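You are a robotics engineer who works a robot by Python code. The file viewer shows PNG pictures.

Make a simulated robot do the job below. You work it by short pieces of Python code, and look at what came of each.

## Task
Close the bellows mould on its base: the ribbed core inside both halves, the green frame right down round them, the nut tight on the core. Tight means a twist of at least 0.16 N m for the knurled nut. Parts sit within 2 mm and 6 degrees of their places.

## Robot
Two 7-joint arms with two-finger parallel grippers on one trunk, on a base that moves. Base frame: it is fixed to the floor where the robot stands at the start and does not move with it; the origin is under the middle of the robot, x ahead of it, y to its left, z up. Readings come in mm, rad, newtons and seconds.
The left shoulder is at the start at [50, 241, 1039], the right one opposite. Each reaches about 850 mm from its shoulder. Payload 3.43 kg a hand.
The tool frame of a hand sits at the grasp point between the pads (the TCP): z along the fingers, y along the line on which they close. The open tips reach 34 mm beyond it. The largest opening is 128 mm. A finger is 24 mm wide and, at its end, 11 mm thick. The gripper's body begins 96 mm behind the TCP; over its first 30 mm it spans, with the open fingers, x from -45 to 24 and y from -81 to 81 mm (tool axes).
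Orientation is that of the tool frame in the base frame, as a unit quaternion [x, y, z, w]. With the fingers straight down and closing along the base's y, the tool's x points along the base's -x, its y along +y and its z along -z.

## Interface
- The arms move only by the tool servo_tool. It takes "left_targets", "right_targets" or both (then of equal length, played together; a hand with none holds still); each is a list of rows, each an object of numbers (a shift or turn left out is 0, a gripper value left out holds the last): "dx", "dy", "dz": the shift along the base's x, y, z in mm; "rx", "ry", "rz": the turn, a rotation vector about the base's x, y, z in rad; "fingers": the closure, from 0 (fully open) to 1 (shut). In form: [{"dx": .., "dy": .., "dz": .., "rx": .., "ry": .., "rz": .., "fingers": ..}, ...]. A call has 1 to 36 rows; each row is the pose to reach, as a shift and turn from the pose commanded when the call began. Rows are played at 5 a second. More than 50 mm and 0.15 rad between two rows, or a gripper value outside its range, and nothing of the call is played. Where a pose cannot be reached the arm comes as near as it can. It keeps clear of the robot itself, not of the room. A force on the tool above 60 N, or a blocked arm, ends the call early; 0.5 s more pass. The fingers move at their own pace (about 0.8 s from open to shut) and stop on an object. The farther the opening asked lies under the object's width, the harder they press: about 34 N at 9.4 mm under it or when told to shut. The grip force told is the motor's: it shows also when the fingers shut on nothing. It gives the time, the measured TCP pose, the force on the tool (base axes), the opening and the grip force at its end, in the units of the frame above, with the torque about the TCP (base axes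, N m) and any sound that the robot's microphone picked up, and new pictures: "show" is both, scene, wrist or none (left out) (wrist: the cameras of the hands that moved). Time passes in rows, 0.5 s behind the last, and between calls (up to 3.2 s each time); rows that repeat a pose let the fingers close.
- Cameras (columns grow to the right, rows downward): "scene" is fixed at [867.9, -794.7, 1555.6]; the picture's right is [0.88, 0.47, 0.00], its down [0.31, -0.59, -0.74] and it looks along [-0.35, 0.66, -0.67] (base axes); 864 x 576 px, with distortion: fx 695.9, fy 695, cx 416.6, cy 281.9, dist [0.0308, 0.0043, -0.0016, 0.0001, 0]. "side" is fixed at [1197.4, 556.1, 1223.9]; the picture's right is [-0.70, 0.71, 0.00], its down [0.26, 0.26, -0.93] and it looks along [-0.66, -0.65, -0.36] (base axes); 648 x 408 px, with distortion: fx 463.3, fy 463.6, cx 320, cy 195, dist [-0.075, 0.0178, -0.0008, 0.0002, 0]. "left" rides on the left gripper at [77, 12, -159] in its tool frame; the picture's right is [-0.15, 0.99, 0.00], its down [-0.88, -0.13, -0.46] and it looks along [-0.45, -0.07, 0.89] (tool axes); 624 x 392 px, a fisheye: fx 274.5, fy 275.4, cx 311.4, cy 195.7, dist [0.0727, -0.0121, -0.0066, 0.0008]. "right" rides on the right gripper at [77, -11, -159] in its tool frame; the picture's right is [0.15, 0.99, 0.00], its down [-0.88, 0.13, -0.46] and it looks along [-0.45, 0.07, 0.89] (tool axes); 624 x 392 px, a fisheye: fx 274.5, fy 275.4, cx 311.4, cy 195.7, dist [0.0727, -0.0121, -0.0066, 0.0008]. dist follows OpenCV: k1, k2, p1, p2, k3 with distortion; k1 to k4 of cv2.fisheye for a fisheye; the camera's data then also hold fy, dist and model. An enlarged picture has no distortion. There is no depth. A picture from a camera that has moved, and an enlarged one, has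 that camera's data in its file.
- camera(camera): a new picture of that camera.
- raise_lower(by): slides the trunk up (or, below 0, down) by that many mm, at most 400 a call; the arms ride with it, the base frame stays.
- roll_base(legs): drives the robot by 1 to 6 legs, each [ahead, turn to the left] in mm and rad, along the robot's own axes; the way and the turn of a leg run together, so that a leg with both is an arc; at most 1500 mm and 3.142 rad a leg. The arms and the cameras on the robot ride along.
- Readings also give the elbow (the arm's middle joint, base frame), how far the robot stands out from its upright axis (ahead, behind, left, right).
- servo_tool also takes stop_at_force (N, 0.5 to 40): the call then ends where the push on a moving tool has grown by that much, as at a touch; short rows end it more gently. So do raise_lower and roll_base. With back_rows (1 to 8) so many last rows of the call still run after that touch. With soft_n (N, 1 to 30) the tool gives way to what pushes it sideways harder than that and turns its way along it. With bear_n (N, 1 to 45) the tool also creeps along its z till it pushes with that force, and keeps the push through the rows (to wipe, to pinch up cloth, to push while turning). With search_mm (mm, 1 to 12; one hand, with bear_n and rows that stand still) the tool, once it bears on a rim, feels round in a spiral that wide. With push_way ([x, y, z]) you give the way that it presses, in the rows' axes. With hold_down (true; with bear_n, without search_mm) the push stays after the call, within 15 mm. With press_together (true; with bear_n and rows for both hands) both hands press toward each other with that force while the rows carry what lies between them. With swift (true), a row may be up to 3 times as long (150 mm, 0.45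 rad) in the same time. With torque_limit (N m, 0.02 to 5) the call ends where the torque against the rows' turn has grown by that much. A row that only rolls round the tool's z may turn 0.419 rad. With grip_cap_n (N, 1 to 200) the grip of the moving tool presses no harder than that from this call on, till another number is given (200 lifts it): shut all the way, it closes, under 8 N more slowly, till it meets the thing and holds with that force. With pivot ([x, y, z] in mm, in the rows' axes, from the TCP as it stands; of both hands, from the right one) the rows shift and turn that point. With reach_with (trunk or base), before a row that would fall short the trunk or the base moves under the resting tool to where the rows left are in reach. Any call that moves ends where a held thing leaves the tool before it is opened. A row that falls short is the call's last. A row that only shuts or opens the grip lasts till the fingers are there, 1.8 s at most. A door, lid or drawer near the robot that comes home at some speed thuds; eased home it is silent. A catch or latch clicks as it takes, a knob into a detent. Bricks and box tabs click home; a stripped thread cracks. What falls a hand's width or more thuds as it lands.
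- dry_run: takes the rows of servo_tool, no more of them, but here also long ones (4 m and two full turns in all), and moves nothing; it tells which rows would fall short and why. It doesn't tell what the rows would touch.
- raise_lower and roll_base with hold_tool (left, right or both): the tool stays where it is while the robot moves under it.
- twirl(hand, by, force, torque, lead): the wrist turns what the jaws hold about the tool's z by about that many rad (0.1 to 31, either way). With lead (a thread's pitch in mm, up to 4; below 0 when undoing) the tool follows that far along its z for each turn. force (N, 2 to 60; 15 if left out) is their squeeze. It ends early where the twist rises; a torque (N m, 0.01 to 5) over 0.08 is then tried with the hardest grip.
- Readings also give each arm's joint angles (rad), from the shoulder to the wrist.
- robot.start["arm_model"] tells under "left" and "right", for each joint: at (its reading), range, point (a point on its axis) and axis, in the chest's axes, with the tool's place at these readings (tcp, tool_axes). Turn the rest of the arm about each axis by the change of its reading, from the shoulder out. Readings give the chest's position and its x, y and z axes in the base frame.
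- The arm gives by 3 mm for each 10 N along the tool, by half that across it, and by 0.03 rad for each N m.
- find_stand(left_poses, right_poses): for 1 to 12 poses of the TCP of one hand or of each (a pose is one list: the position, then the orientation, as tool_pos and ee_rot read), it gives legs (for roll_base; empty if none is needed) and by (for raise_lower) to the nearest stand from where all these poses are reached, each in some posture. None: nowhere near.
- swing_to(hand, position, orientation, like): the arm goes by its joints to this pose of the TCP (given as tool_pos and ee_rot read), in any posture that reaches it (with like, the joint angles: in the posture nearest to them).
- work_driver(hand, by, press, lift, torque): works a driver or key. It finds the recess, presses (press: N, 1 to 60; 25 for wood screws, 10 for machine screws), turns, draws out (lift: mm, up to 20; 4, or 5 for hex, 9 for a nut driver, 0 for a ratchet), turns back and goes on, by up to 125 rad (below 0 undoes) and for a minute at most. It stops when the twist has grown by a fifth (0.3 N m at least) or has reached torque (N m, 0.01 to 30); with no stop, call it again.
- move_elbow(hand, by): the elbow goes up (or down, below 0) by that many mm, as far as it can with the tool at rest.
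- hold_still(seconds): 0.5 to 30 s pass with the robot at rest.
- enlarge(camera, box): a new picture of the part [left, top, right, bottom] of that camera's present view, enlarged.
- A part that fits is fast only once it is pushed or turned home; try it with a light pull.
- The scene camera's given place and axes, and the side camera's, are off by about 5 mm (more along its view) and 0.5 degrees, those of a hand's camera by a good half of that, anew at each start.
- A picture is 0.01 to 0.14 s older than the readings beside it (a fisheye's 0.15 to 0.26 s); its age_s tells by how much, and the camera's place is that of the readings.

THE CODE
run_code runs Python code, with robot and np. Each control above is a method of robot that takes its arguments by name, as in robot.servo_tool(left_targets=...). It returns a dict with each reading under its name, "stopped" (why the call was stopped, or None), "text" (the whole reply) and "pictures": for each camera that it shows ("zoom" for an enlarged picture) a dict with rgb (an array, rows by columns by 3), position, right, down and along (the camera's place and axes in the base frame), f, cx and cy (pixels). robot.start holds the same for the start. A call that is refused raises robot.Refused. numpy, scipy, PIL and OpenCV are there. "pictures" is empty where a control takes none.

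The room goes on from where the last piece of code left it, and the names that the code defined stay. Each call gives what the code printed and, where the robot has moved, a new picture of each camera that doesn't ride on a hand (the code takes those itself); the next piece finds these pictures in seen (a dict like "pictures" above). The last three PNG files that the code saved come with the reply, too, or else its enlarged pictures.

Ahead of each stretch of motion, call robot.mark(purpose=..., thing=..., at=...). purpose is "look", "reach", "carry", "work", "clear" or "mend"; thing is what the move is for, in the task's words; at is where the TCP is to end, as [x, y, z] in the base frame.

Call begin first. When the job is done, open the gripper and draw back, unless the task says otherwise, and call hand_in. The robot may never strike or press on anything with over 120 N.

Request:
begin()

```text
The code runs in /workdir/runs/start0.
t: 0.0
left_tool_pos: [424.3, 118.3, 1110.8]
left_ee_rot: [-0.001, 1.0, -0.002, -0.001]
left_contact_force: [-0.2, -0.2, 0.6]
left_torque: [-0.04, 0.0, 0.04]
left_grip_width: 127.8
left_grasp_force: 0.0
left_joint angles: [2.187, 0.417, -1.459, 1.361, -1.051, 2.011, -2.044]
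left_elbow: [286.1, 347.7, 1210.3]
right_tool_pos: [411.7, -156.9, 1135.7]
right_ee_rot: [0.001, 1.0, 0.0, 0.0]
right_contact_force: [0.7, 0.5, 0.5]
right_torque: [0.01, 0.01, -0.01]
right_grip_width: 128.0
right_grasp_force: 0.1
right_joint angles: [2.335, 0.499, -1.602, 1.365, -0.942, 2.011, -2.142]
right_elbow: [253.7, -373.0, 1231.3]
trunk travel left (down, up): [-210.0, 191.0]
robot x, y, heading: [-1.0, -1.1, -0.002]
stands out: [470.0, 280.0, 414.0, 436.0]
chest position: [0.8, -0.6, 1039.2]
chest axes: [[1.0, 0.0, 0.0], [0.0, 1.0, 0.0], [0.0, 0.0, 1.0]]
at 0 s; pictures: scene, side
```

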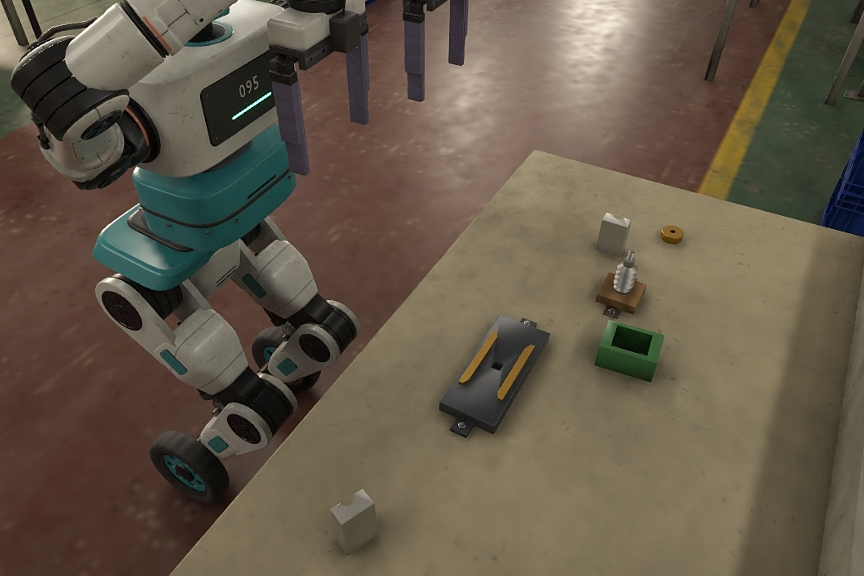

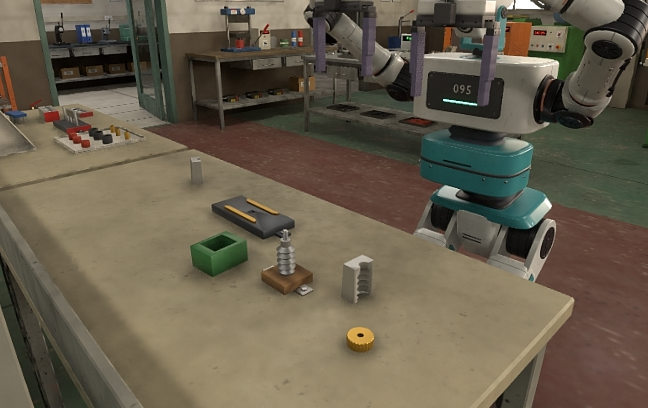

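```python
from PIL import Image
import json
print(robot.start.keys())
print(json.dumps(robot.start['arm_model'],default=str))
def save(p,name):
    Image.fromarray(p['rgb']).save(name)
Z={}
def zoom(cam,box,name):
    r=robot.enlarge(camera=cam,box=box); p=r['pictures']['zoom']; Z[name]=p; save(p,name+'.png')
    print(name,p['rgb'].shape,{k:v for k,v in p.items() if k!='rgb'})
    return p
zoom('scene',[420,300,570,450],'s_base')
zoom('scene',[570,200,700,330],'s_core')
zoom('side',[240,215,390,365],'d_core')
```

```text
dict_keys(['stopped', 'text', 't', 'left_tool_pos', 'left_ee_rot', 'left_contact_force', 'left_torque', 'left_grip_width', 'left_grasp_force', 'left_joint angles', 'left_elbow', 'right_tool_pos', 'right_ee_rot', 'right_contact_force', 'right_torque', 'right_grip_width', 'right_grasp_force', 'right_joint angles', 'right_elbow', 'trunk travel left (down, up)', 'robot x, y, heading', 'stands out', 'chest position', 'chest axes', 'pictures', 'arm_model'])
{"left": {"at": [2.18637, 0.41678, -1.45962, 1.36153, -1.05104, 2.00992, -2.0443], "range": [[-1.15192, 2.96706], [-0.40143, 2.56563], [-2.56563, 2.56563], [0.03491, 2.51327], [-2.86234, 2.86234], [-2.00713, 2.00713], [-3.00197, 3.00197]], "point": [[50.0, 176.7, 0.0], [50.0, 241.1, 0.0], [119.4, 278.8, 49.1], [286.7, 348.5, 170.1], [339.9, 282.9, 220.0], [424.3, 118.7, 306.8], [424.4, 118.7, 251.8]], "axis": [[0.0, -1.0, 0.0], [-0.5774, 0.0, 0.8164], [-0.7465, -0.4048, -0.528], [0.6105, -0.1015, -0.7855], [-0.4138, 0.8048, -0.4256], [0.8894, 0.4572, -0.0001], [-0.0001, 0.0005, 1.0]], "slides": [false, false, false, false, false, false, false], "tcp": [424.4, 118.6, 70.8], "tool_axes": [[-1.0, -0.0013, -0.0001], [-0.0013, 1.0, -0.0005], [0.0001, -0.0005, -1.0]]}, "right": {"at": [2.33455, 0.49951, -1.60291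, 1.36537, -0.94283, 2.00992, -2.14169], "range": [[-1.15192, 2.96706], [-0.40143, 2.56563], [-2.56563, 2.56563], [0.03491, 2.51327], [-2.86234, 2.86234], [-2.00713, 2.00713], [-3.00197, 3.00197]], "point": [[50.0, -176.8, 0.0], [50.0, -241.2, 0.0], [109.0, -285.7, 56.5], [253.9, -372.1, 194.3], [311.8, -312.0, 245.8], [411.7, -156.7, 332.6], [411.7, -156.7, 277.6]], "axis": [[0.0, -1.0, 0.0], [0.6916, 0.0, -0.7223], [0.634, -0.4791, 0.6071], [-0.6801, 0.0282, 0.7326], [0.4897, 0.7611, 0.4253], [-0.8411, 0.5409, 0.0004], [-0.0002, 0.0003, -1.0]], "slides": [false, false, false, false, false, false, false], "tcp": [411.7, -156.7, 96.6], "tool_axes": [[-1.0, 0.0005, 0.0002], [0.0005, 1.0, 0.0003], [-0.0002, 0.0003, -1.0]]}}
s_base (576, 864, 3) {'position': array([ 867.9, -794.7, 1555.6]), 'right': array([0.8824, 0.4705, 0.    ]), 'down': array([ 0.3146, -0.59  , -0.7436]), 'along': array([-0.3498,  0.6561, -0.6687]), 'f': 2670.8, 'cx': 131.6, 'cy': -69.8, 'age_s': 0.048}
s_core (576, 864, 3) {'position': array([ 867.9, -794.7, 1555.6]), 'right': array([0.8824, 0.4705, 0.    ]), 'down': array([ 0.3146, -0.59  , -0.7436]), 'along': array([-0.3498,  0.6561, -0.6687]), 'f': 3086.7, 'cx': -532.8, 'cy': 362.4, 'age_s': 0.048}
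d_core (411, 648, 3) {'position': array([1197.4,  556.1, 1223.9]), 'right': array([-0.7019,  0.7122,  0.    ]), 'down': array([ 0.2587,  0.255 , -0.9317]), 'along': array([-0.6636, -0.654 , -0.3633]), 'f': 1250.3, 'cx': 337.8, 'cy': -54.2, 'age_s': 0.053}
at 0 s; pictures: s_base.png, s_core.png, d_core.png
```

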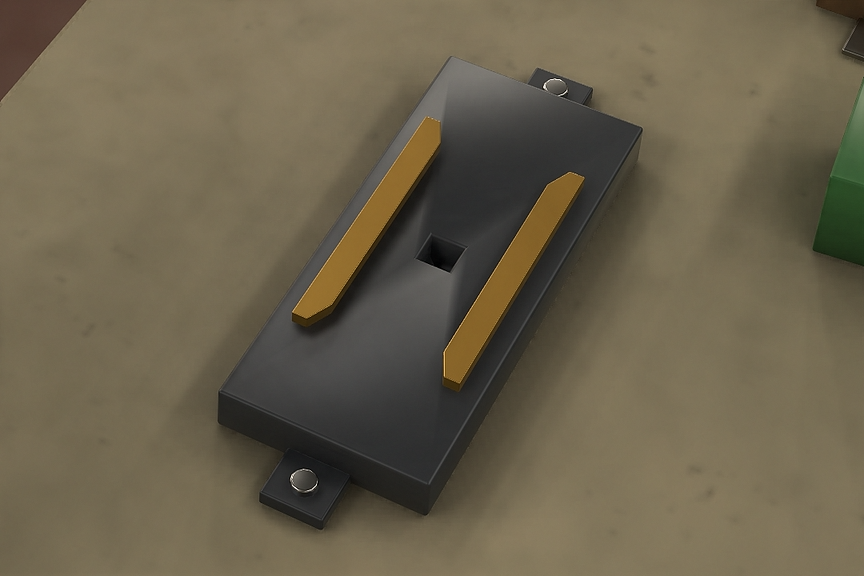

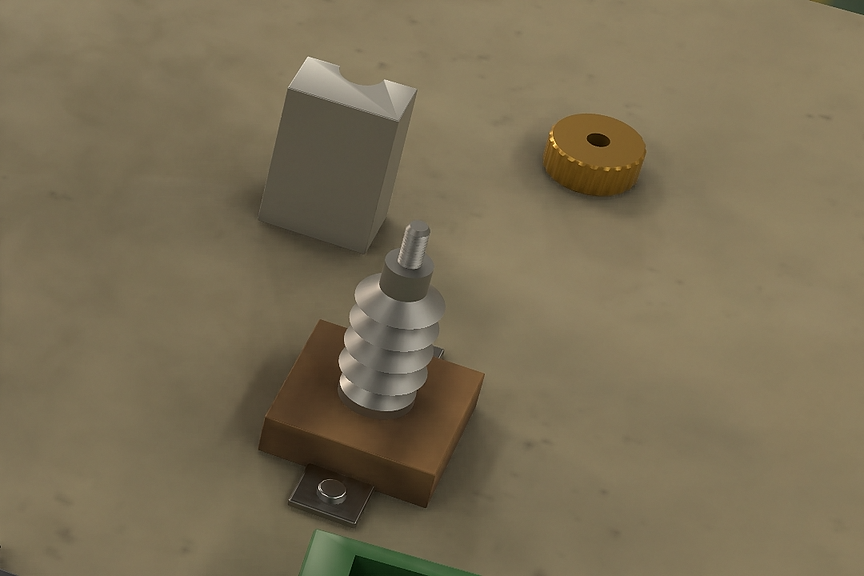

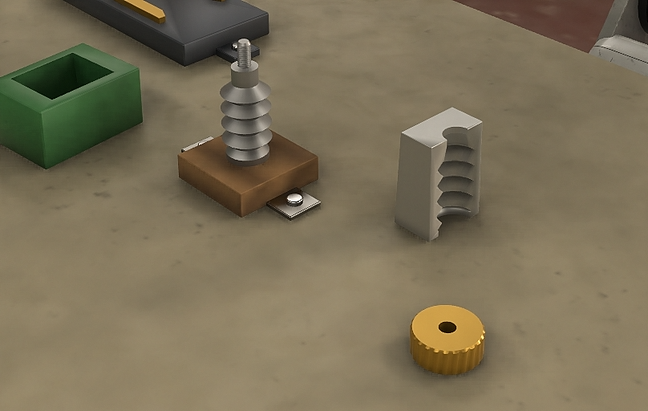

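```python
zoom('scene',[305,470,405,570],'s_halfR')
zoom('scene',[580,305,680,395],'s_frame')
zoom('side',[170,145,310,285],'d_base')
```

```text
s_halfR (576, 864, 3) {'position': array([ 867.9, -794.7, 1555.6]), 'right': array([0.8824, 0.4705, 0.    ]), 'down': array([ 0.3146, -0.59  , -0.7436]), 'along': array([-0.3498,  0.6561, -0.6687]), 'f': 4029.4, 'cx': 787.7, 'cy': -1089.0, 'age_s': 0.048}
s_frame (576, 864, 3) {'position': array([ 867.9, -794.7, 1555.6]), 'right': array([0.8824, 0.4705, 0.    ]), 'down': array([ 0.3146, -0.59  , -0.7436]), 'along': array([-0.3498,  0.6561, -0.6687]), 'f': 4454.6, 'cx': -929.1, 'cy': -148.1, 'age_s': 0.048}
d_base (411, 648, 3) {'position': array([1197.4,  556.1, 1223.9]), 'right': array([-0.7019,  0.7122,  0.    ]), 'down': array([ 0.2587,  0.255 , -0.9317]), 'along': array([-0.6636, -0.654 , -0.3633]), 'f': 1345.9, 'cx': 558.8, 'cy': 146.1, 'age_s': 0.053}
at 0 s; pictures: s_halfR.png, s_frame.png, d_base.png
```

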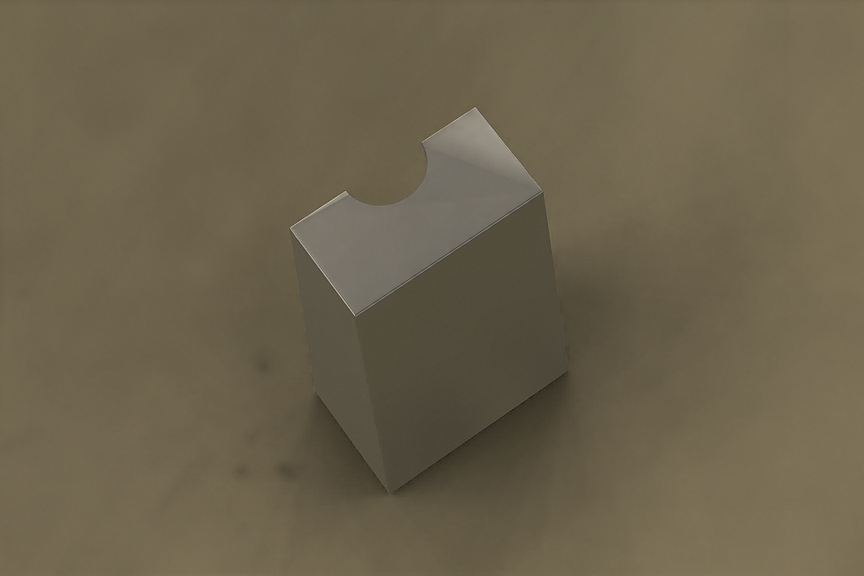

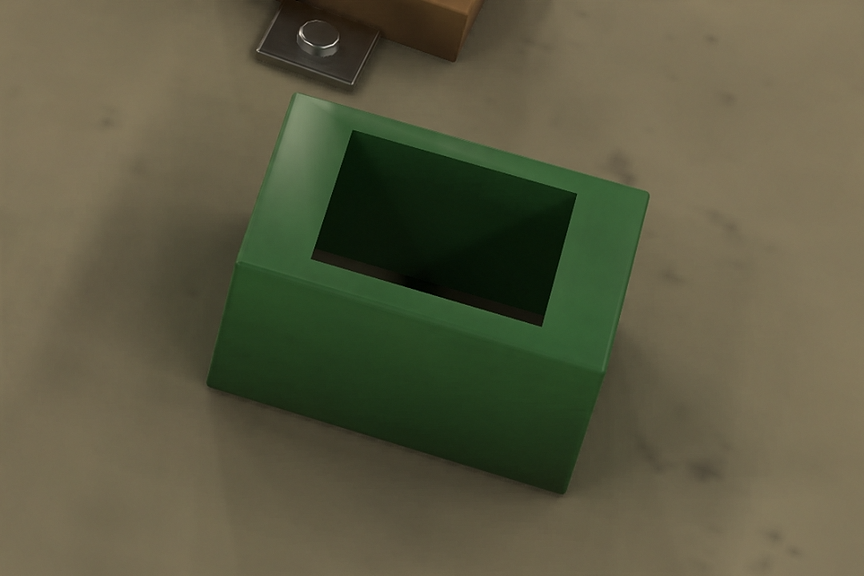

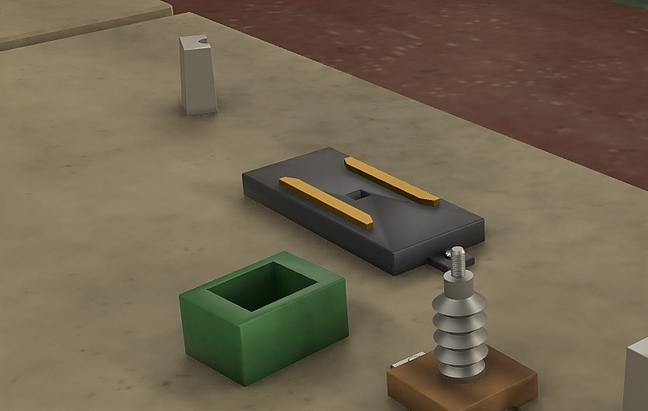

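```python
for c in ['left','right']:
    r=robot.camera(camera=c); p=r['pictures'][c]; Z['w0'+c]=p; save(p,'w0'+c+'.png'); print({k:v for k,v in p.items() if k!='rgb'})
for c,p in robot.start['pictures'].items(): print(c,{k:v for k,v in p.items() if k!='rgb'})
```

```text
{'position': array([ 345.9,  130.4, 1269.4]), 'right': array([0.1442, 0.9896, 0.    ]), 'down': array([ 0.8806, -0.1282,  0.4563]), 'along': array([ 0.4516, -0.0658, -0.8898]), 'f': 274.5, 'cx': 311.4, 'cy': 195.7, 'fy': 275.4, 'dist': array([ 0.0727, -0.0121, -0.0066,  0.0008]), 'model': 'fisheye', 'age_s': 0.202}
{'position': array([ 334.7, -168.1, 1295.9]), 'right': array([-0.1459,  0.9893,  0.    ]), 'down': array([0.8819, 0.13  , 0.4531]), 'along': array([ 0.4483,  0.0662, -0.8914]), 'f': 274.5, 'cx': 311.4, 'cy': 195.7, 'fy': 275.4, 'dist': array([ 0.0727, -0.0121, -0.0066,  0.0008]), 'model': 'fisheye', 'age_s': 0.228}
scene {'position': array([ 867.9, -794.7, 1555.6]), 'right': array([0.8824, 0.4705, 0.    ]), 'down': array([ 0.3146, -0.59  , -0.7436]), 'along': array([-0.3498,  0.6561, -0.6687]), 'f': 695.9, 'cx': 416.6, 'cy': 281.9, 'fy': 695.0, 'dist': array([ 0.0308,  0.0043, -0.0016,  0.0001,  0.    ]), 'model': 'radial', 'age_s': 0.048}
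right {'position': array([ 334.7, -168.1, 1295.9]), 'right': array([-0.1459,  0.9893,  0.    ]), 'down': array([0.8819, 0.13  , 0.4531]), 'along': array([ 0.4483,  0.0662, -0.8914]), 'f': 274.5, 'cx': 311.4, 'cy': 195.7, 'fy': 275.4, 'dist': array([ 0.0727, -0.0121, -0.0066,  0.0008]), 'model': 'fisheye', 'age_s': 0.228}
left {'position': array([ 345.9,  130.4, 1269.4]), 'right': array([0.1442, 0.9896, 0.    ]), 'down': array([ 0.8806, -0.1282,  0.4563]), 'along': array([ 0.4516, -0.0658, -0.8898]), 'f': 274.5, 'cx': 311.4, 'cy': 195.7, 'fy': 275.4, 'dist': array([ 0.0727, -0.0121, -0.0066,  0.0008]), 'model': 'fisheye', 'age_s': 0.202}
side {'position': array([1197.4,  556.1, 1223.9]), 'right': array([-0.7019,  0.7122,  0.    ]), 'down': array([ 0.2587,  0.255 , -0.9317]), 'along': array([-0.6636, -0.654 , -0.3633]), 'f': 463.3, 'cx': 320.0, 'cy': 195.0, 'fy': 463.6, 'dist': array([-0.075 ,  0.0178, -0.0008,  0.0002,  0.    ]), 'model': 'radial', 'age_s': 0.053}
at 0 s; pictures: w0left.png, w0right.png
```

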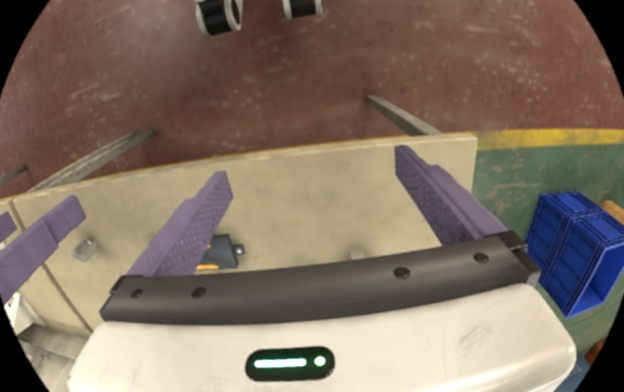

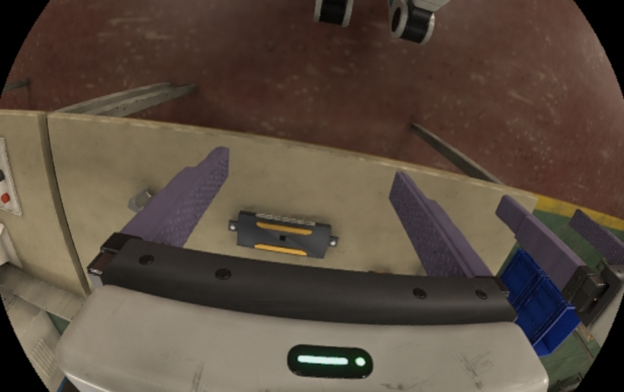

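```python
import cv2
from scipy.spatial.transform import Rotation as Rot
np.set_printoptions(precision=2,suppress=True,linewidth=160)
def ray(p,u,v):
    fy=p.get('fy',p['f'])
    if p.get('model')=='fisheye':
        K=np.array([[p['f'],0,p['cx']],[0,fy,p['cy']],[0,0,1]])
        x,y=cv2.fisheye.undistortPoints(np.array([[[u,v]]],float),K,np.array(p['dist'],float))[0,0]
    elif p.get('model')=='radial':
        K=np.array([[p['f'],0,p['cx']],[0,fy,p['cy']],[0,0,1]])
        x,y=cv2.undistortPoints(np.array([[[u,v]]],float),K,np.array(p['dist'],float))[0,0]
    else:
        x,y=(u-p['cx'])/p['f'],(v-p['cy'])/fy
    d=x*np.array(p['right'])+y*np.array(p['down'])+np.array(p['along'])
    return np.array(p['position'],float),d/np.linalg.norm(d)
def tri(*obs):
    A=np.zeros((3,3));b=np.zeros(3);R=[]
    for (n,u,v) in obs:
        o,d=ray(Z[n] if isinstance(n,str) else n,u,v);M=np.eye(3)-np.outer(d,d);A+=M;b+=M@o;R.append((o,M))
    X=np.linalg.solve(A,b)
    return X,[round(float(np.linalg.norm(M@(X-o))),2) for o,M in R]
def onz(n,u,v,z):
    o,d=ray(Z[n] if isinstance(n,str) else n,u,v);return o+d*(z-o[2])/d[2]
def proj(p,X):
    p=Z[p] if isinstance(p,str) else p
    X=np.atleast_2d(np.array(X,float))-np.array(p['position'])
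    c=np.stack([X@p['right'],X@p['down'],X@p['along']],1)
    fy=p.get('fy',p['f']);K=np.array([[p['f'],0,p['cx']],[0,fy,p['cy']],[0,0,1]])
    if p.get('model')=='fisheye':
        return cv2.fisheye.projectPoints(c[None],np.zeros(3),np.zeros(3),K,np.array(p['dist'],float))[0][0]
    if p.get('model')=='radial':
        return cv2.projectPoints(c,np.zeros(3),np.zeros(3),K,np.array(p['dist'],float))[0][:,0]
    return np.stack([p['f']*c[:,0]/c[:,2]+p['cx'],fy*c[:,1]/c[:,2]+p['cy']],1)
pairs={
'base -x+y':(('s_base',450,57),('d_base',484,218)),
'base +x+y':(('s_base',642,127),('d_base',394,253)),
'base +x-y':(('s_base',430,485),('d_base',243,173)),
'base -x-y':(('s_base',219,392),('d_base',330,147)),
'base +x-y bot':(('s_base',427,515),('d_base',244,194)),
'socket':(('s_base',441.5,252.5),('d_base',359,194)),
'core top':(('s_core',418,228),('d_core',243,41)),
'nut hole':(('s_core',598,140),('d_core',447,326)),
'halfL -x-y':(('s_core',289,88),('d_core',453,107)),
'halfL +x-y':(('s_core',398,121),('d_core',401,133)),
'halfL +x+y':(('s_core',416,89),('d_core',432,148)),
'halfL -x+y':(('s_core',308,57),('d_core',482,121)),
'halfL +x-y bot':(('s_core',367,251),('d_core',395,222)),
'frame -x+y':(('s_frame',295,93),('d_base',346,279)),
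'frame +x+y':(('s_frame',649,192),('d_base',240,325)),
'frame +x-y':(('s_frame',604,372),('d_base',179,294)),
'frame -x-y':(('s_frame',237,262),('d_base',286,251)),
'frame +x-y bot':(('s_frame',565,493),('d_base',186,353)),
'wood +x+y':(('s_core',484,374),('d_core',241,194)),
'wood +x-y':(('s_core',434,474),('d_core',178,154)),
}
for k,v in pairs.items(): print(k,*tri(*v))
```

```text
base -x+y [626.43 -86.16 831.66] [5.65, 5.65]
base +x+y [705.2  -87.81 831.83] [5.08, 5.08]
base +x-y [ 699.41 -276.54  832.69] [5.57, 5.57]
base -x-y [ 620.47 -273.97  832.07] [5.74, 5.74]
base +x-y bot [ 699.89 -276.49  815.82] [5.2, 5.2]
socket [ 662.99 -181.02  832.76] [5.62, 5.62]
core top [770.78  53.76 905.76] [4.07, 4.07]
nut hole [806.28 240.99 827.22] [4.06, 4.06]
halfL -x-y [701.84 155.37 873.44] [5.12, 5.12]
halfL +x-y [743.34 153.32 873.36] [4.18, 4.18]
halfL +x+y [743.75 176.02 873.21] [4.4, 4.4]
halfL -x+y [702.59 177.33 873.38] [4.93, 4.93]
halfL +x-y bot [744.06 150.43 814.4 ] [4.44, 4.44]
frame -x+y [774.6  -45.15 853.59] [4.36, 4.36]
frame +x+y [851.53 -40.61 854.75] [4.07, 4.07]
frame +x-y [855.77 -97.83 855.12] [3.79, 3.79]
frame -x-y [ 778.45 -101.91  854.39] [4.41, 4.41]
frame +x-y bot [856.12 -97.31 815.93] [3.97, 3.97]
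wood +x+y [801.61  83.48 829.61] [4.2, 4.2]
wood +x-y [799.68  23.95 830.41] [4.01, 4.01]
at 0 s; pictures: none, as the robot has not moved
```

```python
zoom('right',[225,200,345,275],'r0_base')
zoom('side',[200,183,308,251],'d_base6')
zoom('left',[170,215,274,280],'l0_base')
```

```text
r0_base (624, 624, 3) {'position': array([ 334.7, -168.1, 1295.9]), 'right': array([-0.15,  0.99,  0.  ]), 'down': array([0.88, 0.13, 0.45]), 'along': array([ 0.45,  0.07, -0.89]), 'f': 1368.0, 'cx': 452.1, 'cy': 94.3, 'age_s': 0.228}
d_base6 (411, 648, 3) {'position': array([1197.4,  556.1, 1223.9]), 'right': array([-0.7 ,  0.71,  0.  ]), 'down': array([ 0.26,  0.26, -0.93]), 'along': array([-0.66, -0.65, -0.36]), 'f': 2760.4, 'cx': 719.6, 'cy': 73.0, 'age_s': 0.053}
l0_base (624, 624, 3) {'position': array([ 345.9,  130.4, 1269.4]), 'right': array([0.14, 0.99, 0.  ]), 'down': array([ 0.88, -0.13,  0.46]), 'along': array([ 0.45, -0.07, -0.89]), 'f': 1441.4, 'cx': 821.5, 'cy': 16.9, 'age_s': 0.202}
at 0 s; pictures: r0_base.png, d_base6.png, l0_base.png
```

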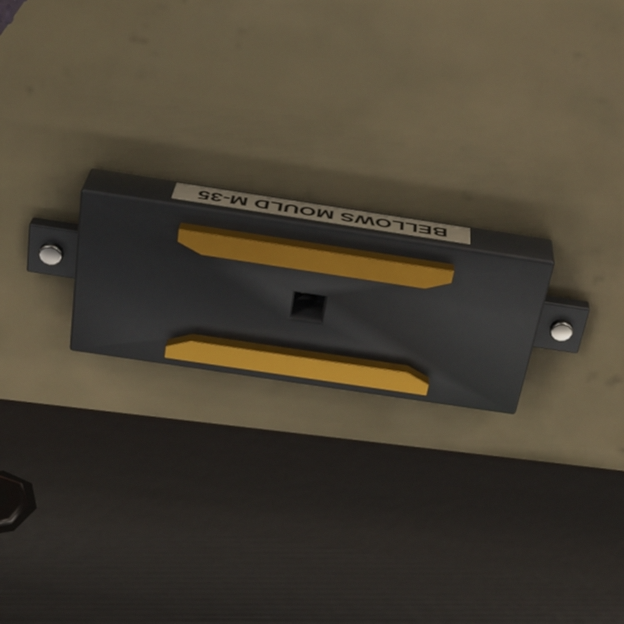

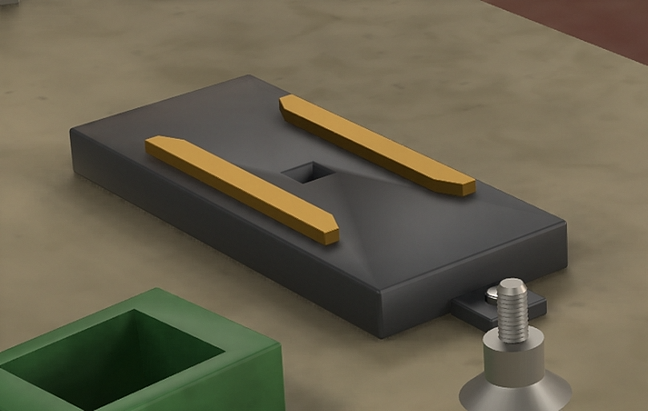

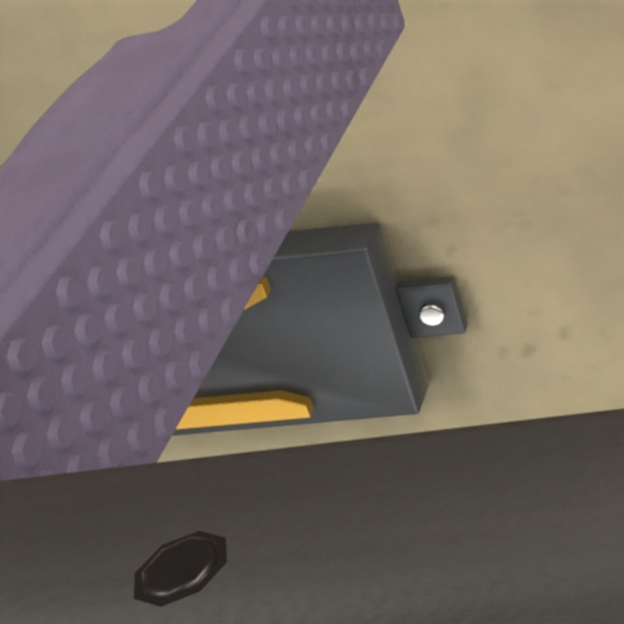

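```python
zoom('scene',[265,40,485,187],'s_fing0')
zoom('side',[295,20,403,88],'d_fingR0')
zoom('side',[398,55,506,123],'d_fingL0')
```

```text
s_fing0 (576, 864, 3) {'position': array([ 867.9, -794.7, 1555.6]), 'right': array([0.88, 0.47, 0.  ]), 'down': array([ 0.31, -0.59, -0.74]), 'along': array([-0.35,  0.66, -0.67]), 'f': 2739.0, 'cx': 595.2, 'cy': 948.3, 'age_s': 0.048}
d_fingR0 (411, 648, 3) {'position': array([1197.4,  556.1, 1223.9]), 'right': array([-0.7 ,  0.71,  0.  ]), 'down': array([ 0.26,  0.26, -0.93]), 'along': array([-0.66, -0.65, -0.36]), 'f': 2730.7, 'cx': 151.0, 'cy': 1043.3, 'age_s': 0.053}
d_fingL0 (411, 648, 3) {'position': array([1197.4,  556.1, 1223.9]), 'right': array([-0.7 ,  0.71,  0.  ]), 'down': array([ 0.26,  0.26, -0.93]), 'along': array([-0.66, -0.65, -0.36]), 'f': 2703.6, 'cx': -456.9, 'cy': 831.2, 'age_s': 0.053}
at 0 s; pictures: s_fing0.png, d_fingR0.png, d_fingL0.png
```

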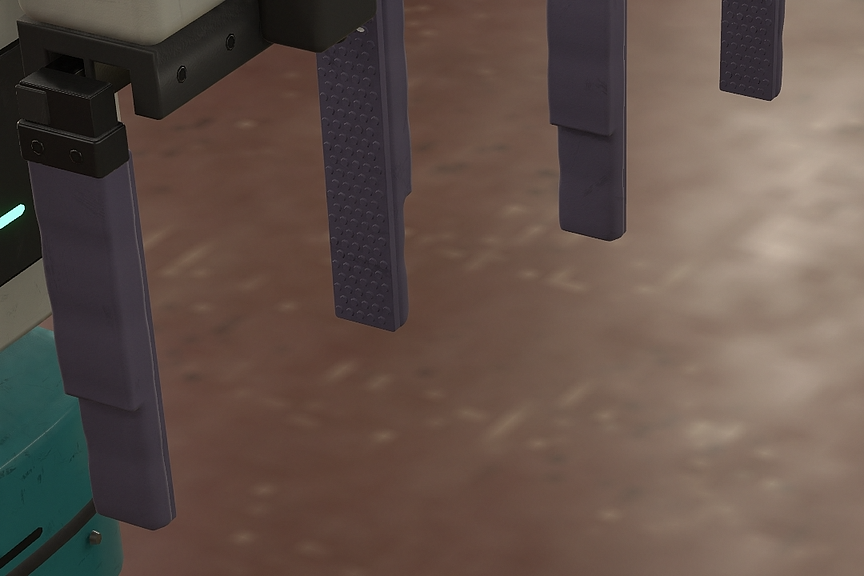

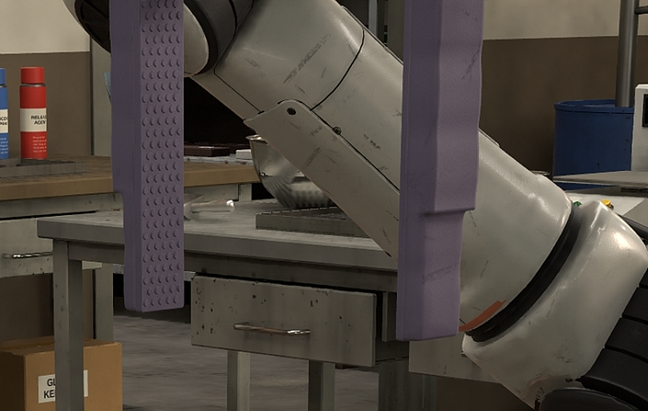

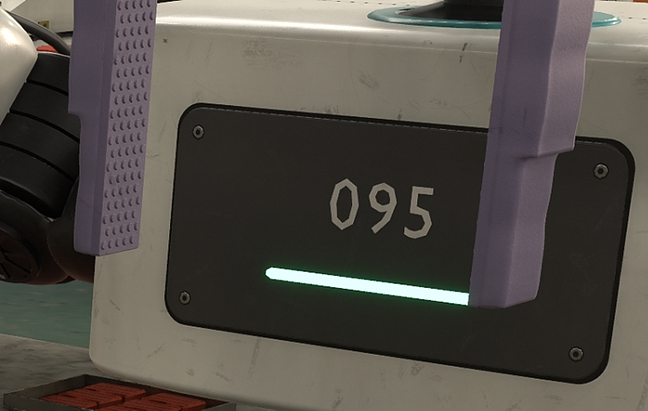

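```python
zoom('side',[142,135,250,203],'d_halfR')
zoom('right',[95,170,199,235],'r0_halfR')
zoom('left',[35,215,139,280],'l0_halfR')
```

```text
d_halfR (411, 648, 3) {'position': array([1197.4,  556.1, 1223.9]), 'right': array([-0.7 ,  0.71,  0.  ]), 'down': array([ 0.26,  0.26, -0.93]), 'along': array([-0.66, -0.65, -0.36]), 'f': 2727.4, 'cx': 1060.6, 'cy': 359.6, 'age_s': 0.053}
r0_halfR (624, 624, 3) {'position': array([ 334.7, -168.1, 1295.9]), 'right': array([-0.15,  0.99,  0.  ]), 'down': array([0.88, 0.13, 0.45]), 'along': array([ 0.45,  0.07, -0.89]), 'f': 1178.6, 'cx': 1128.8, 'cy': 276.3, 'age_s': 0.228}
l0_halfR (624, 624, 3) {'position': array([ 345.9,  130.4, 1269.4]), 'right': array([0.14, 0.99, 0.  ]), 'down': array([ 0.88, -0.13,  0.46]), 'along': array([ 0.45, -0.07, -0.89]), 'f': 800.9, 'cx': 1187.4, 'cy': 99.9, 'age_s': 0.202}
at 0 s; pictures: d_halfR.png, r0_halfR.png, l0_halfR.png
```

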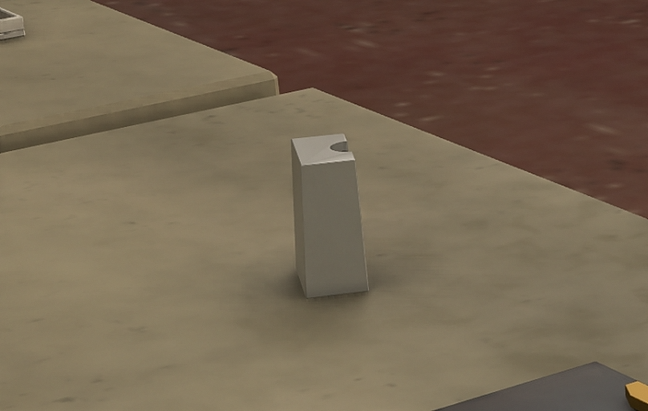

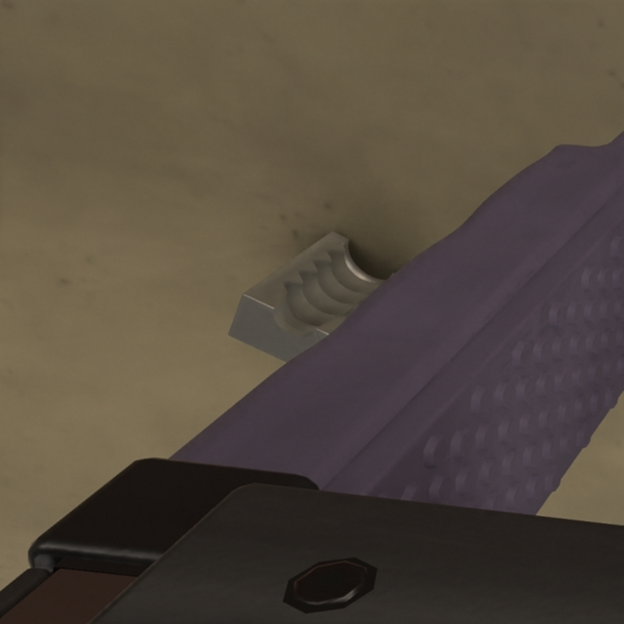

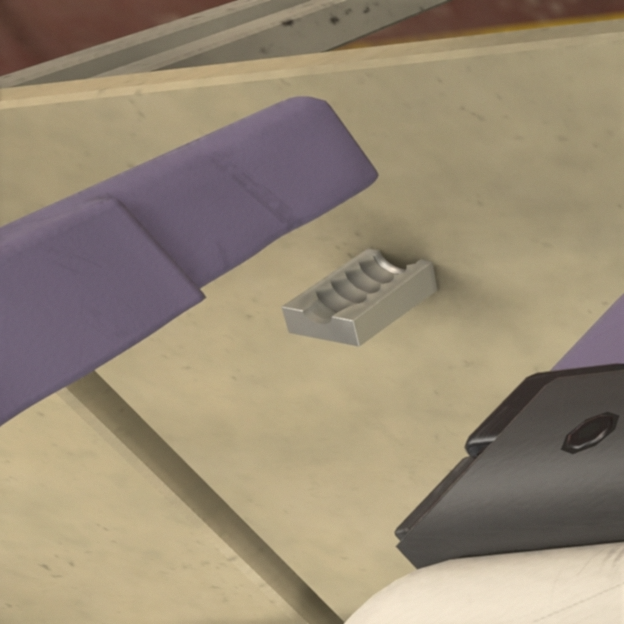

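```python
from scipy.optimize import least_squares
CAM={}  # picture name -> camera
def camof(n): return CAM.get(n) or {'s':'scene','d':'side','l':'left','r':'right'}[n[0]]
CAM['w0left']='left';CAM['w0right']='right'
COR={c:np.zeros(6) for c in ['scene','side','left','right']}
SHOT={}
def shotkey(n): return (camof(n),)+tuple(np.round(Z[n]['position'],1))
def corrected(n,cor=None,shot=None):
    p=dict(Z[n]);c=(cor or COR)[camof(n)].copy()
    sh=(SHOT if shot is None else shot).get(shotkey(n))
    R=np.stack([p['right'],p['down'],p['along']],1)
    pos=np.array(p['position'],float)
    if sh is not None:
        piv=pos+R@np.array([0,0,177.]);dR=Rot.from_rotvec(sh[3:]).as_matrix()
        pos=piv+sh[:3]+dR@(pos-piv);R=dR@R
    p['position']=pos+R@c[:3]
    R=R@Rot.from_rotvec(c[3:]).as_matrix()
    p['right'],p['down'],p['along']=R.T
    return p
OBS={k:list(v) for k,v in pairs.items()}
OBS['base -x+y']=[('s_base',450,56),('d_base6',567,222),('r0_base',554,263),('l0_base',367,248)]
OBS['base +x+y']=[('s_base',643,127),('d_base6',381,291),('r0_base',515,413),('l0_base',418,413)]
OBS['base +x-y']=[('s_base',430,485),('d_base6',69,129),('r0_base',70,349)]
OBS['base -x-y']=[('s_base',218,392),('d_base6',248,74),('r0_base',82,188)]
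OBS['socket']=[('s_base',441.5,252.5),('d_base6',308,172.5),('r0_base',308,305.5)]
OBS['rail+x+y']=[('s_base',584,177),('d_base6',325,233),('r0_base',427,395),('l0_base',311,417)]
OBS['rail+x-y']=[('s_base',459,386),('d_base6',145,140),('r0_base',165,357)]
OBS['rail-x-y']=[('s_base',292,313),('d_base6',292,94),('r0_base',179,230)]
OBS['rail-x+y']=[('s_base',426,116),('d_base6',475,180),('r0_base',454,270)]
OBS['halfR f1']=[('s_halfR',290,228),('d_halfR',344,134),('l0_halfR',282,307),('r0_halfR',243,294)]
OBS['halfR b1']=[('s_halfR',355,316),('d_halfR',291,139),('l0_halfR',289,332),('r0_halfR',228,335)]
OBS['halfR b2']=[('s_halfR',543,191),('d_halfR',302,165),('l0_halfR',358,345)]
OBS['halfR f2']=[('s_halfR',475,107),('d_halfR',355,159),('l0_halfR',355,319)]
OBS['halfR b2 bot']=[('s_halfR',568,371),('d_halfR',306,297)]
OBS['fR-']=[('s_fing0',175,517),('d_fingR0',140,312)]
OBS['fR+']=[('s_fing0',396,332),('d_fingR0',396,339)]
OBS['fL-']=[('s_fing0',625,234),('d_fingL0',98,256)]
OBS['fL+']=[('s_fing0',772,101),('d_fingL0',468,305)]
TL=np.array([424.4,118.4,1110.5]);TR=np.array([411.7,-156.8,1135.8])
KNOWN={'fR-':(TR+[11,-64,-34],1.0),'fR+':(TR+[11,64,-34],1.0),'fL-':(TL+[11,-64,-34],1.0),'fL+':(TL+[11,64,-34],1.0)}
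LEVEL=[['base -x+y','base +x+y','base +x-y','base -x-y','socket'],['halfL -x-y','halfL +x-y','halfL +x+y','halfL -x+y','halfR f1','halfR f2','halfR b1','halfR b2'],['frame -x+y','frame +x+y','frame +x-y','frame -x-y'],['base +x-y bot','halfL +x-y bot','frame +x-y bot','halfR b2 bot']]
P={}
def ba(verbose=True):
    names=list(OBS);cams=list(COR)
    pics=sorted({o[0] for v in OBS.values() for o in v})
    shots=sorted({shotkey(n) for n in pics if camof(n) in('left','right')})
    X0=[P[k] if k in P else (tri(*OBS[k])[0] if len(OBS[k])>1 else KNOWN[k][0]) for k in names]
    x0=np.concatenate([COR[c] for c in cams]+[SHOT.get(s,np.zeros(6)) for s in shots]+X0)
    def unpack(x):
        cor={c:x[6*i:6*i+6] for i,c in enumerate(cams)};sh={s:x[24+6*i:30+6*i] for i,s in enumerate(shots)}
        X=x[24+6*len(shots):].reshape(-1,3);return cor,sh,dict(zip(names,X))
    def res(x,det=False):
        cor,sh,X=unpack(x);r=[];pp={n:corrected(n,cor,sh) for n in pics};D={}
        for c in cams:
            s=(5,0.008) if c in('scene','side') else (2.5,0.0045)
            r+=list(cor[c][:3]/s[0])+list(cor[c][3:]/s[1])
        for s in shots: r+=list(sh[s][:3]/0.4)+list(sh[s][3:]/0.002)
        for k in names:
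            for (n,u,v) in OBS[k]:
                e=proj(pp[n],X[k])[0]-[u,v];r+=list(e/1.5);D.setdefault(k,[]).append(round(float(np.hypot(*e)),1))
            if k in KNOWN: r+=list((X[k]-KNOWN[k][0])/KNOWN[k][1])
        for g in LEVEL:
            z=np.array([X[k][2] for k in g]);r+=list((z-z.mean())/0.3)
        return D if det else np.array(r)
    s=least_squares(res,x0,loss='soft_l1',f_scale=2,x_scale='jac')
    cor,sh,X=unpack(s.x);COR.update(cor);SHOT.update(sh);P.update(X);D=res(s.x,True)
    for c in cams: print(c,COR[c][:3],np.degrees(COR[c][3:]))
    if verbose:
        for k in names: print(k,X[k],D[k])
ba()
def ctri(*obs): return tri(*[(corrected(n),u,v) for n,u,v in obs])
def conz(n,u,v,z): return onz(corrected(n),u,v,z)
Z['s0']=robot.start['pictures']['scene'];Z['d0']=robot.start['pictures']['side']
zt=P['base +x-y bot'][2]
for uv in [(534,150),(170,575),(860,236)]: print(conz('s0',*uv,zt))
```

```text
scene [ 3.07 -0.56  0.86] [0.57 0.08 0.33]
side [ 0.07 -0.49  1.96] [-0.04 -0.35  0.13]
left [-0.74 -0.83 -0.45] [ 0.15 -0.15  0.06]
right [ 0.23 -1.19 -1.5 ] [ 0.    0.08 -0.02]
base -x+y [631.71 -81.75 838.49] [0.5, 0.6, 1.2, 1.0]
base +x+y [710.01 -84.19 838.65] [1.1, 1.2, 0.6, 0.7]
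base +x-y [ 703.99 -272.55  838.55] [0.6, 0.3, 0.9]
base -x-y [ 625.25 -270.09  838.55] [0.2, 1.5, 1.4]
base +x-y bot [ 704.1  -272.02  821.95] [0.0, 0.1]
socket [ 667.76 -177.1   838.62] [1.0, 0.6, 1.1]
core top [775.51  57.77 911.91] [0.1, 0.2]
nut hole [811.35 243.64 835.57] [0.2, 0.3]
halfL -x-y [707.51 158.28 880.78] [0.3, 0.4]
halfL +x-y [748.55 156.53 880.77] [0.6, 1.1]
halfL +x+y [749.12 179.03 880.76] [0.3, 0.6]
halfL -x+y [708.28 180.17 880.81] [0.2, 0.2]
halfL +x-y bot [749.11 153.71 822.03] [0.8, 0.8]
frame -x+y [778.97 -41.35 860.21] [0.4, 1.0]
frame +x+y [855.55 -36.06 860.36] [0.4, 1.4]
frame +x-y [859.39 -93.01 860.38] [0.2, 0.7]
frame -x-y [782.62 -97.63 860.3 ] [0.1, 0.3]
frame +x-y bot [859.64 -92.84 821.95] [0.0, 0.1]
wood +x+y [806.12  87.26 836.7 ] [0.1, 0.2]
wood +x-y [803.9   28.02 837.17] [0.2, 0.4]
rail+x+y [ 701.43 -123.31  843.92] [0.8, 0.5, 0.2, 0.7]
rail+x-y [ 697.69 -233.13  843.52] [1.2, 0.9, 1.0]
rail-x-y [ 634.44 -230.74  843.99] [0.9, 0.5, 1.1]
rail-x+y [ 638.05 -121.42  843.75] [0.8, 0.7, 0.3]
halfR f1 [ 601.32 -484.47  880.8 ] [0.2, 0.6, 1.1, 0.2]
halfR b1 [ 621.51 -493.9   880.86] [0.5, 0.6, 0.2, 0.5]
halfR b2 [ 638.77 -456.25  880.83] [0.5, 0.3, 1.4]
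halfR f2 [ 618.48 -446.83  880.73] [0.3, 0.8, 1.6]
halfR b2 bot [ 642.72 -458.27  821.89] [0.2, 0.6]
fR- [ 422.63 -221.29 1101.95] [0.6, 0.8]
fR+ [ 423.03  -91.62 1102.04] [0.8, 0.9]
fL- [ 435.39   53.32 1076.04] [1.1, 0.5]
fL+ [ 435.56  182.88 1076.44] [0.4, 0.3]
[502.26 409.5  821.95]
[ 467.67 -601.71  821.95]
[1090.49  392.58  821.95]
at 0 s; pictures: none, as the robot has not moved
```

```python
print('frame inner');fi=[conz('s_frame',u,v,860.3) for u,v in [(353,130),(577,194),(542,326),(311,258)]]
for i in range(4): print(fi[i],np.linalg.norm(fi[i]-fi[i-1]))
print('inner bottom',conz('s_frame',315,249,822),conz('s_frame',544,315,822))
print('socket');so=[conz('s_base',u,v,838.6) for u,v in [(432,233),(467,246),(451,272),(415,259)]]
for i in range(4): print(so[i],np.linalg.norm(so[i]-so[i-1]))
print('rails inner',[conz('s_base',u,v,843.8) for u,v in [(333,305),(441,141),(444,351),(546,185),(307,319),(444,380)]])
print('chest front',ctri(('s0',252,86),('d0',462,88)))
zoom('scene',[575,235,695,315],'s_core6')
zoom('side',[235,223,343,291],'d_core6')
zoom('side',[165,220,273,288],'d_frame6')
```

```text
frame inner
[793.67 -47.15 860.3 ] 42.246774345366404
[842.03 -43.98 860.3 ] 48.45773705467809
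[844.85 -86.07 860.3 ] 42.178824321261104
[796.35 -89.31 860.3 ] 48.60327728469919
inner bottom [792.3  -47.42 822.  ] [843.03 -43.65 822.  ]
socket
[ 661.31 -169.74  838.6 ] 14.267972334824675
[ 674.84 -169.7   838.6 ] 13.526317836813877
[ 674.52 -183.72  838.6 ] 14.029390092276362
[ 660.8 -184.   838.6] 13.715233513104701
rails inner [array([ 645.48, -221.16,  843.8 ]), array([ 647.93, -130.63,  843.8 ]), array([ 687.6 , -222.26,  843.8 ]), array([ 690.36, -133.49,  843.8 ]), array([ 640.14, -231.08,  843.8 ]), array([ 692.49, -233.9 ,  843.8 ])]
chest front (array([ 154.97,    1.88, 1058.11]), [1.2, 1.2])
s_core6 (576, 864, 3) {'position': array([ 867.9, -794.7, 1555.6]), 'right': array([0.88, 0.47, 0.  ]), 'down': array([ 0.31, -0.59, -0.74]), 'along': array([-0.35,  0.66, -0.67]), 'f': 5010.8, 'cx': -1134.7, 'cy': 336.9, 'age_s': 0.048}
d_core6 (411, 648, 3) {'position': array([1197.4,  556.1, 1223.9]), 'right': array([-0.7 ,  0.71,  0.  ]), 'down': array([ 0.26,  0.26, -0.93]), 'along': array([-0.66, -0.65, -0.36]), 'f': 2762.7, 'cx': 510.1, 'cy': -166.2, 'age_s': 0.053}
d_frame6 (411, 648, 3) {'position': array([1197.4,  556.1, 1223.9]), 'right': array([-0.7 ,  0.71,  0.  ]), 'down': array([ 0.26,  0.26, -0.93]), 'along': array([-0.66, -0.65, -0.36]), 'f': 2734.0, 'cx': 925.8, 'cy': -146.3, 'age_s': 0.053}
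at 0 s; pictures: s_core6.png, d_core6.png, d_frame6.png
```

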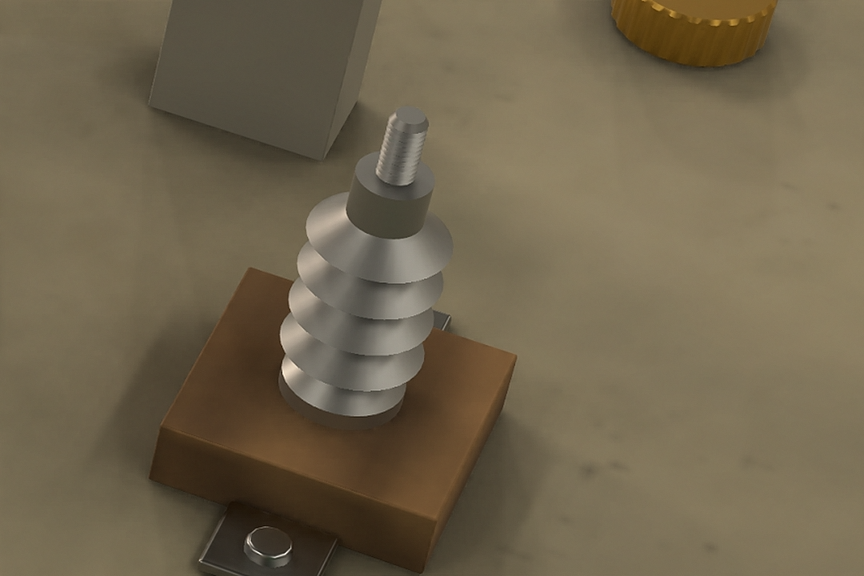

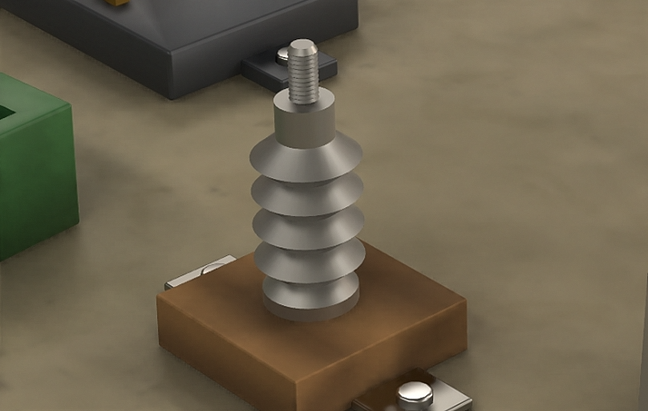

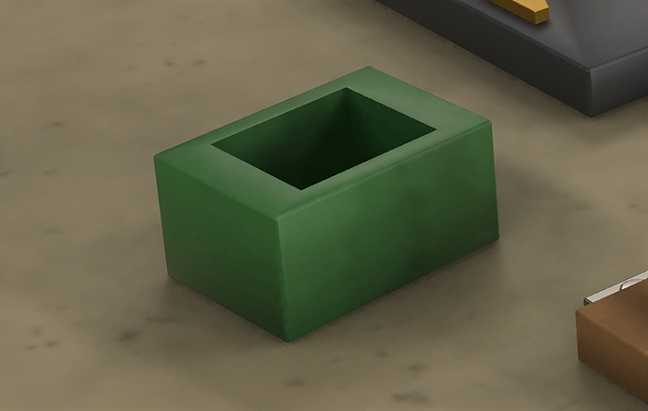

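```python
zoom('side',[305,245,413,313],'d_halfL6')
zoom('side',[306,305,414,373],'d_nut6')
zoom('scene',[580,190,700,270],'s_halfL6')
```

```text
d_halfL6 (411, 648, 3) {'position': array([1197.4,  556.1, 1223.9]), 'right': array([-0.7 ,  0.71,  0.  ]), 'down': array([ 0.26,  0.26, -0.93]), 'along': array([-0.66, -0.65, -0.36]), 'f': 2758.3, 'cx': 89.9, 'cy': -298.0, 'age_s': 0.053}
d_nut6 (411, 648, 3) {'position': array([1197.4,  556.1, 1223.9]), 'right': array([-0.7 ,  0.71,  0.  ]), 'down': array([ 0.26,  0.26, -0.93]), 'along': array([-0.66, -0.65, -0.36]), 'f': 2713.7, 'cx': 86.0, 'cy': -646.9, 'age_s': 0.053}
s_halfL6 (576, 864, 3) {'position': array([ 867.9, -794.7, 1555.6]), 'right': array([0.88, 0.47, 0.  ]), 'down': array([ 0.31, -0.59, -0.74]), 'along': array([-0.35,  0.66, -0.67]), 'f': 5005.6, 'cx': -1168.1, 'cy': 659.7, 'age_s': 0.048}
at 0 s; pictures: d_halfL6.png, d_nut6.png, s_halfL6.png
```

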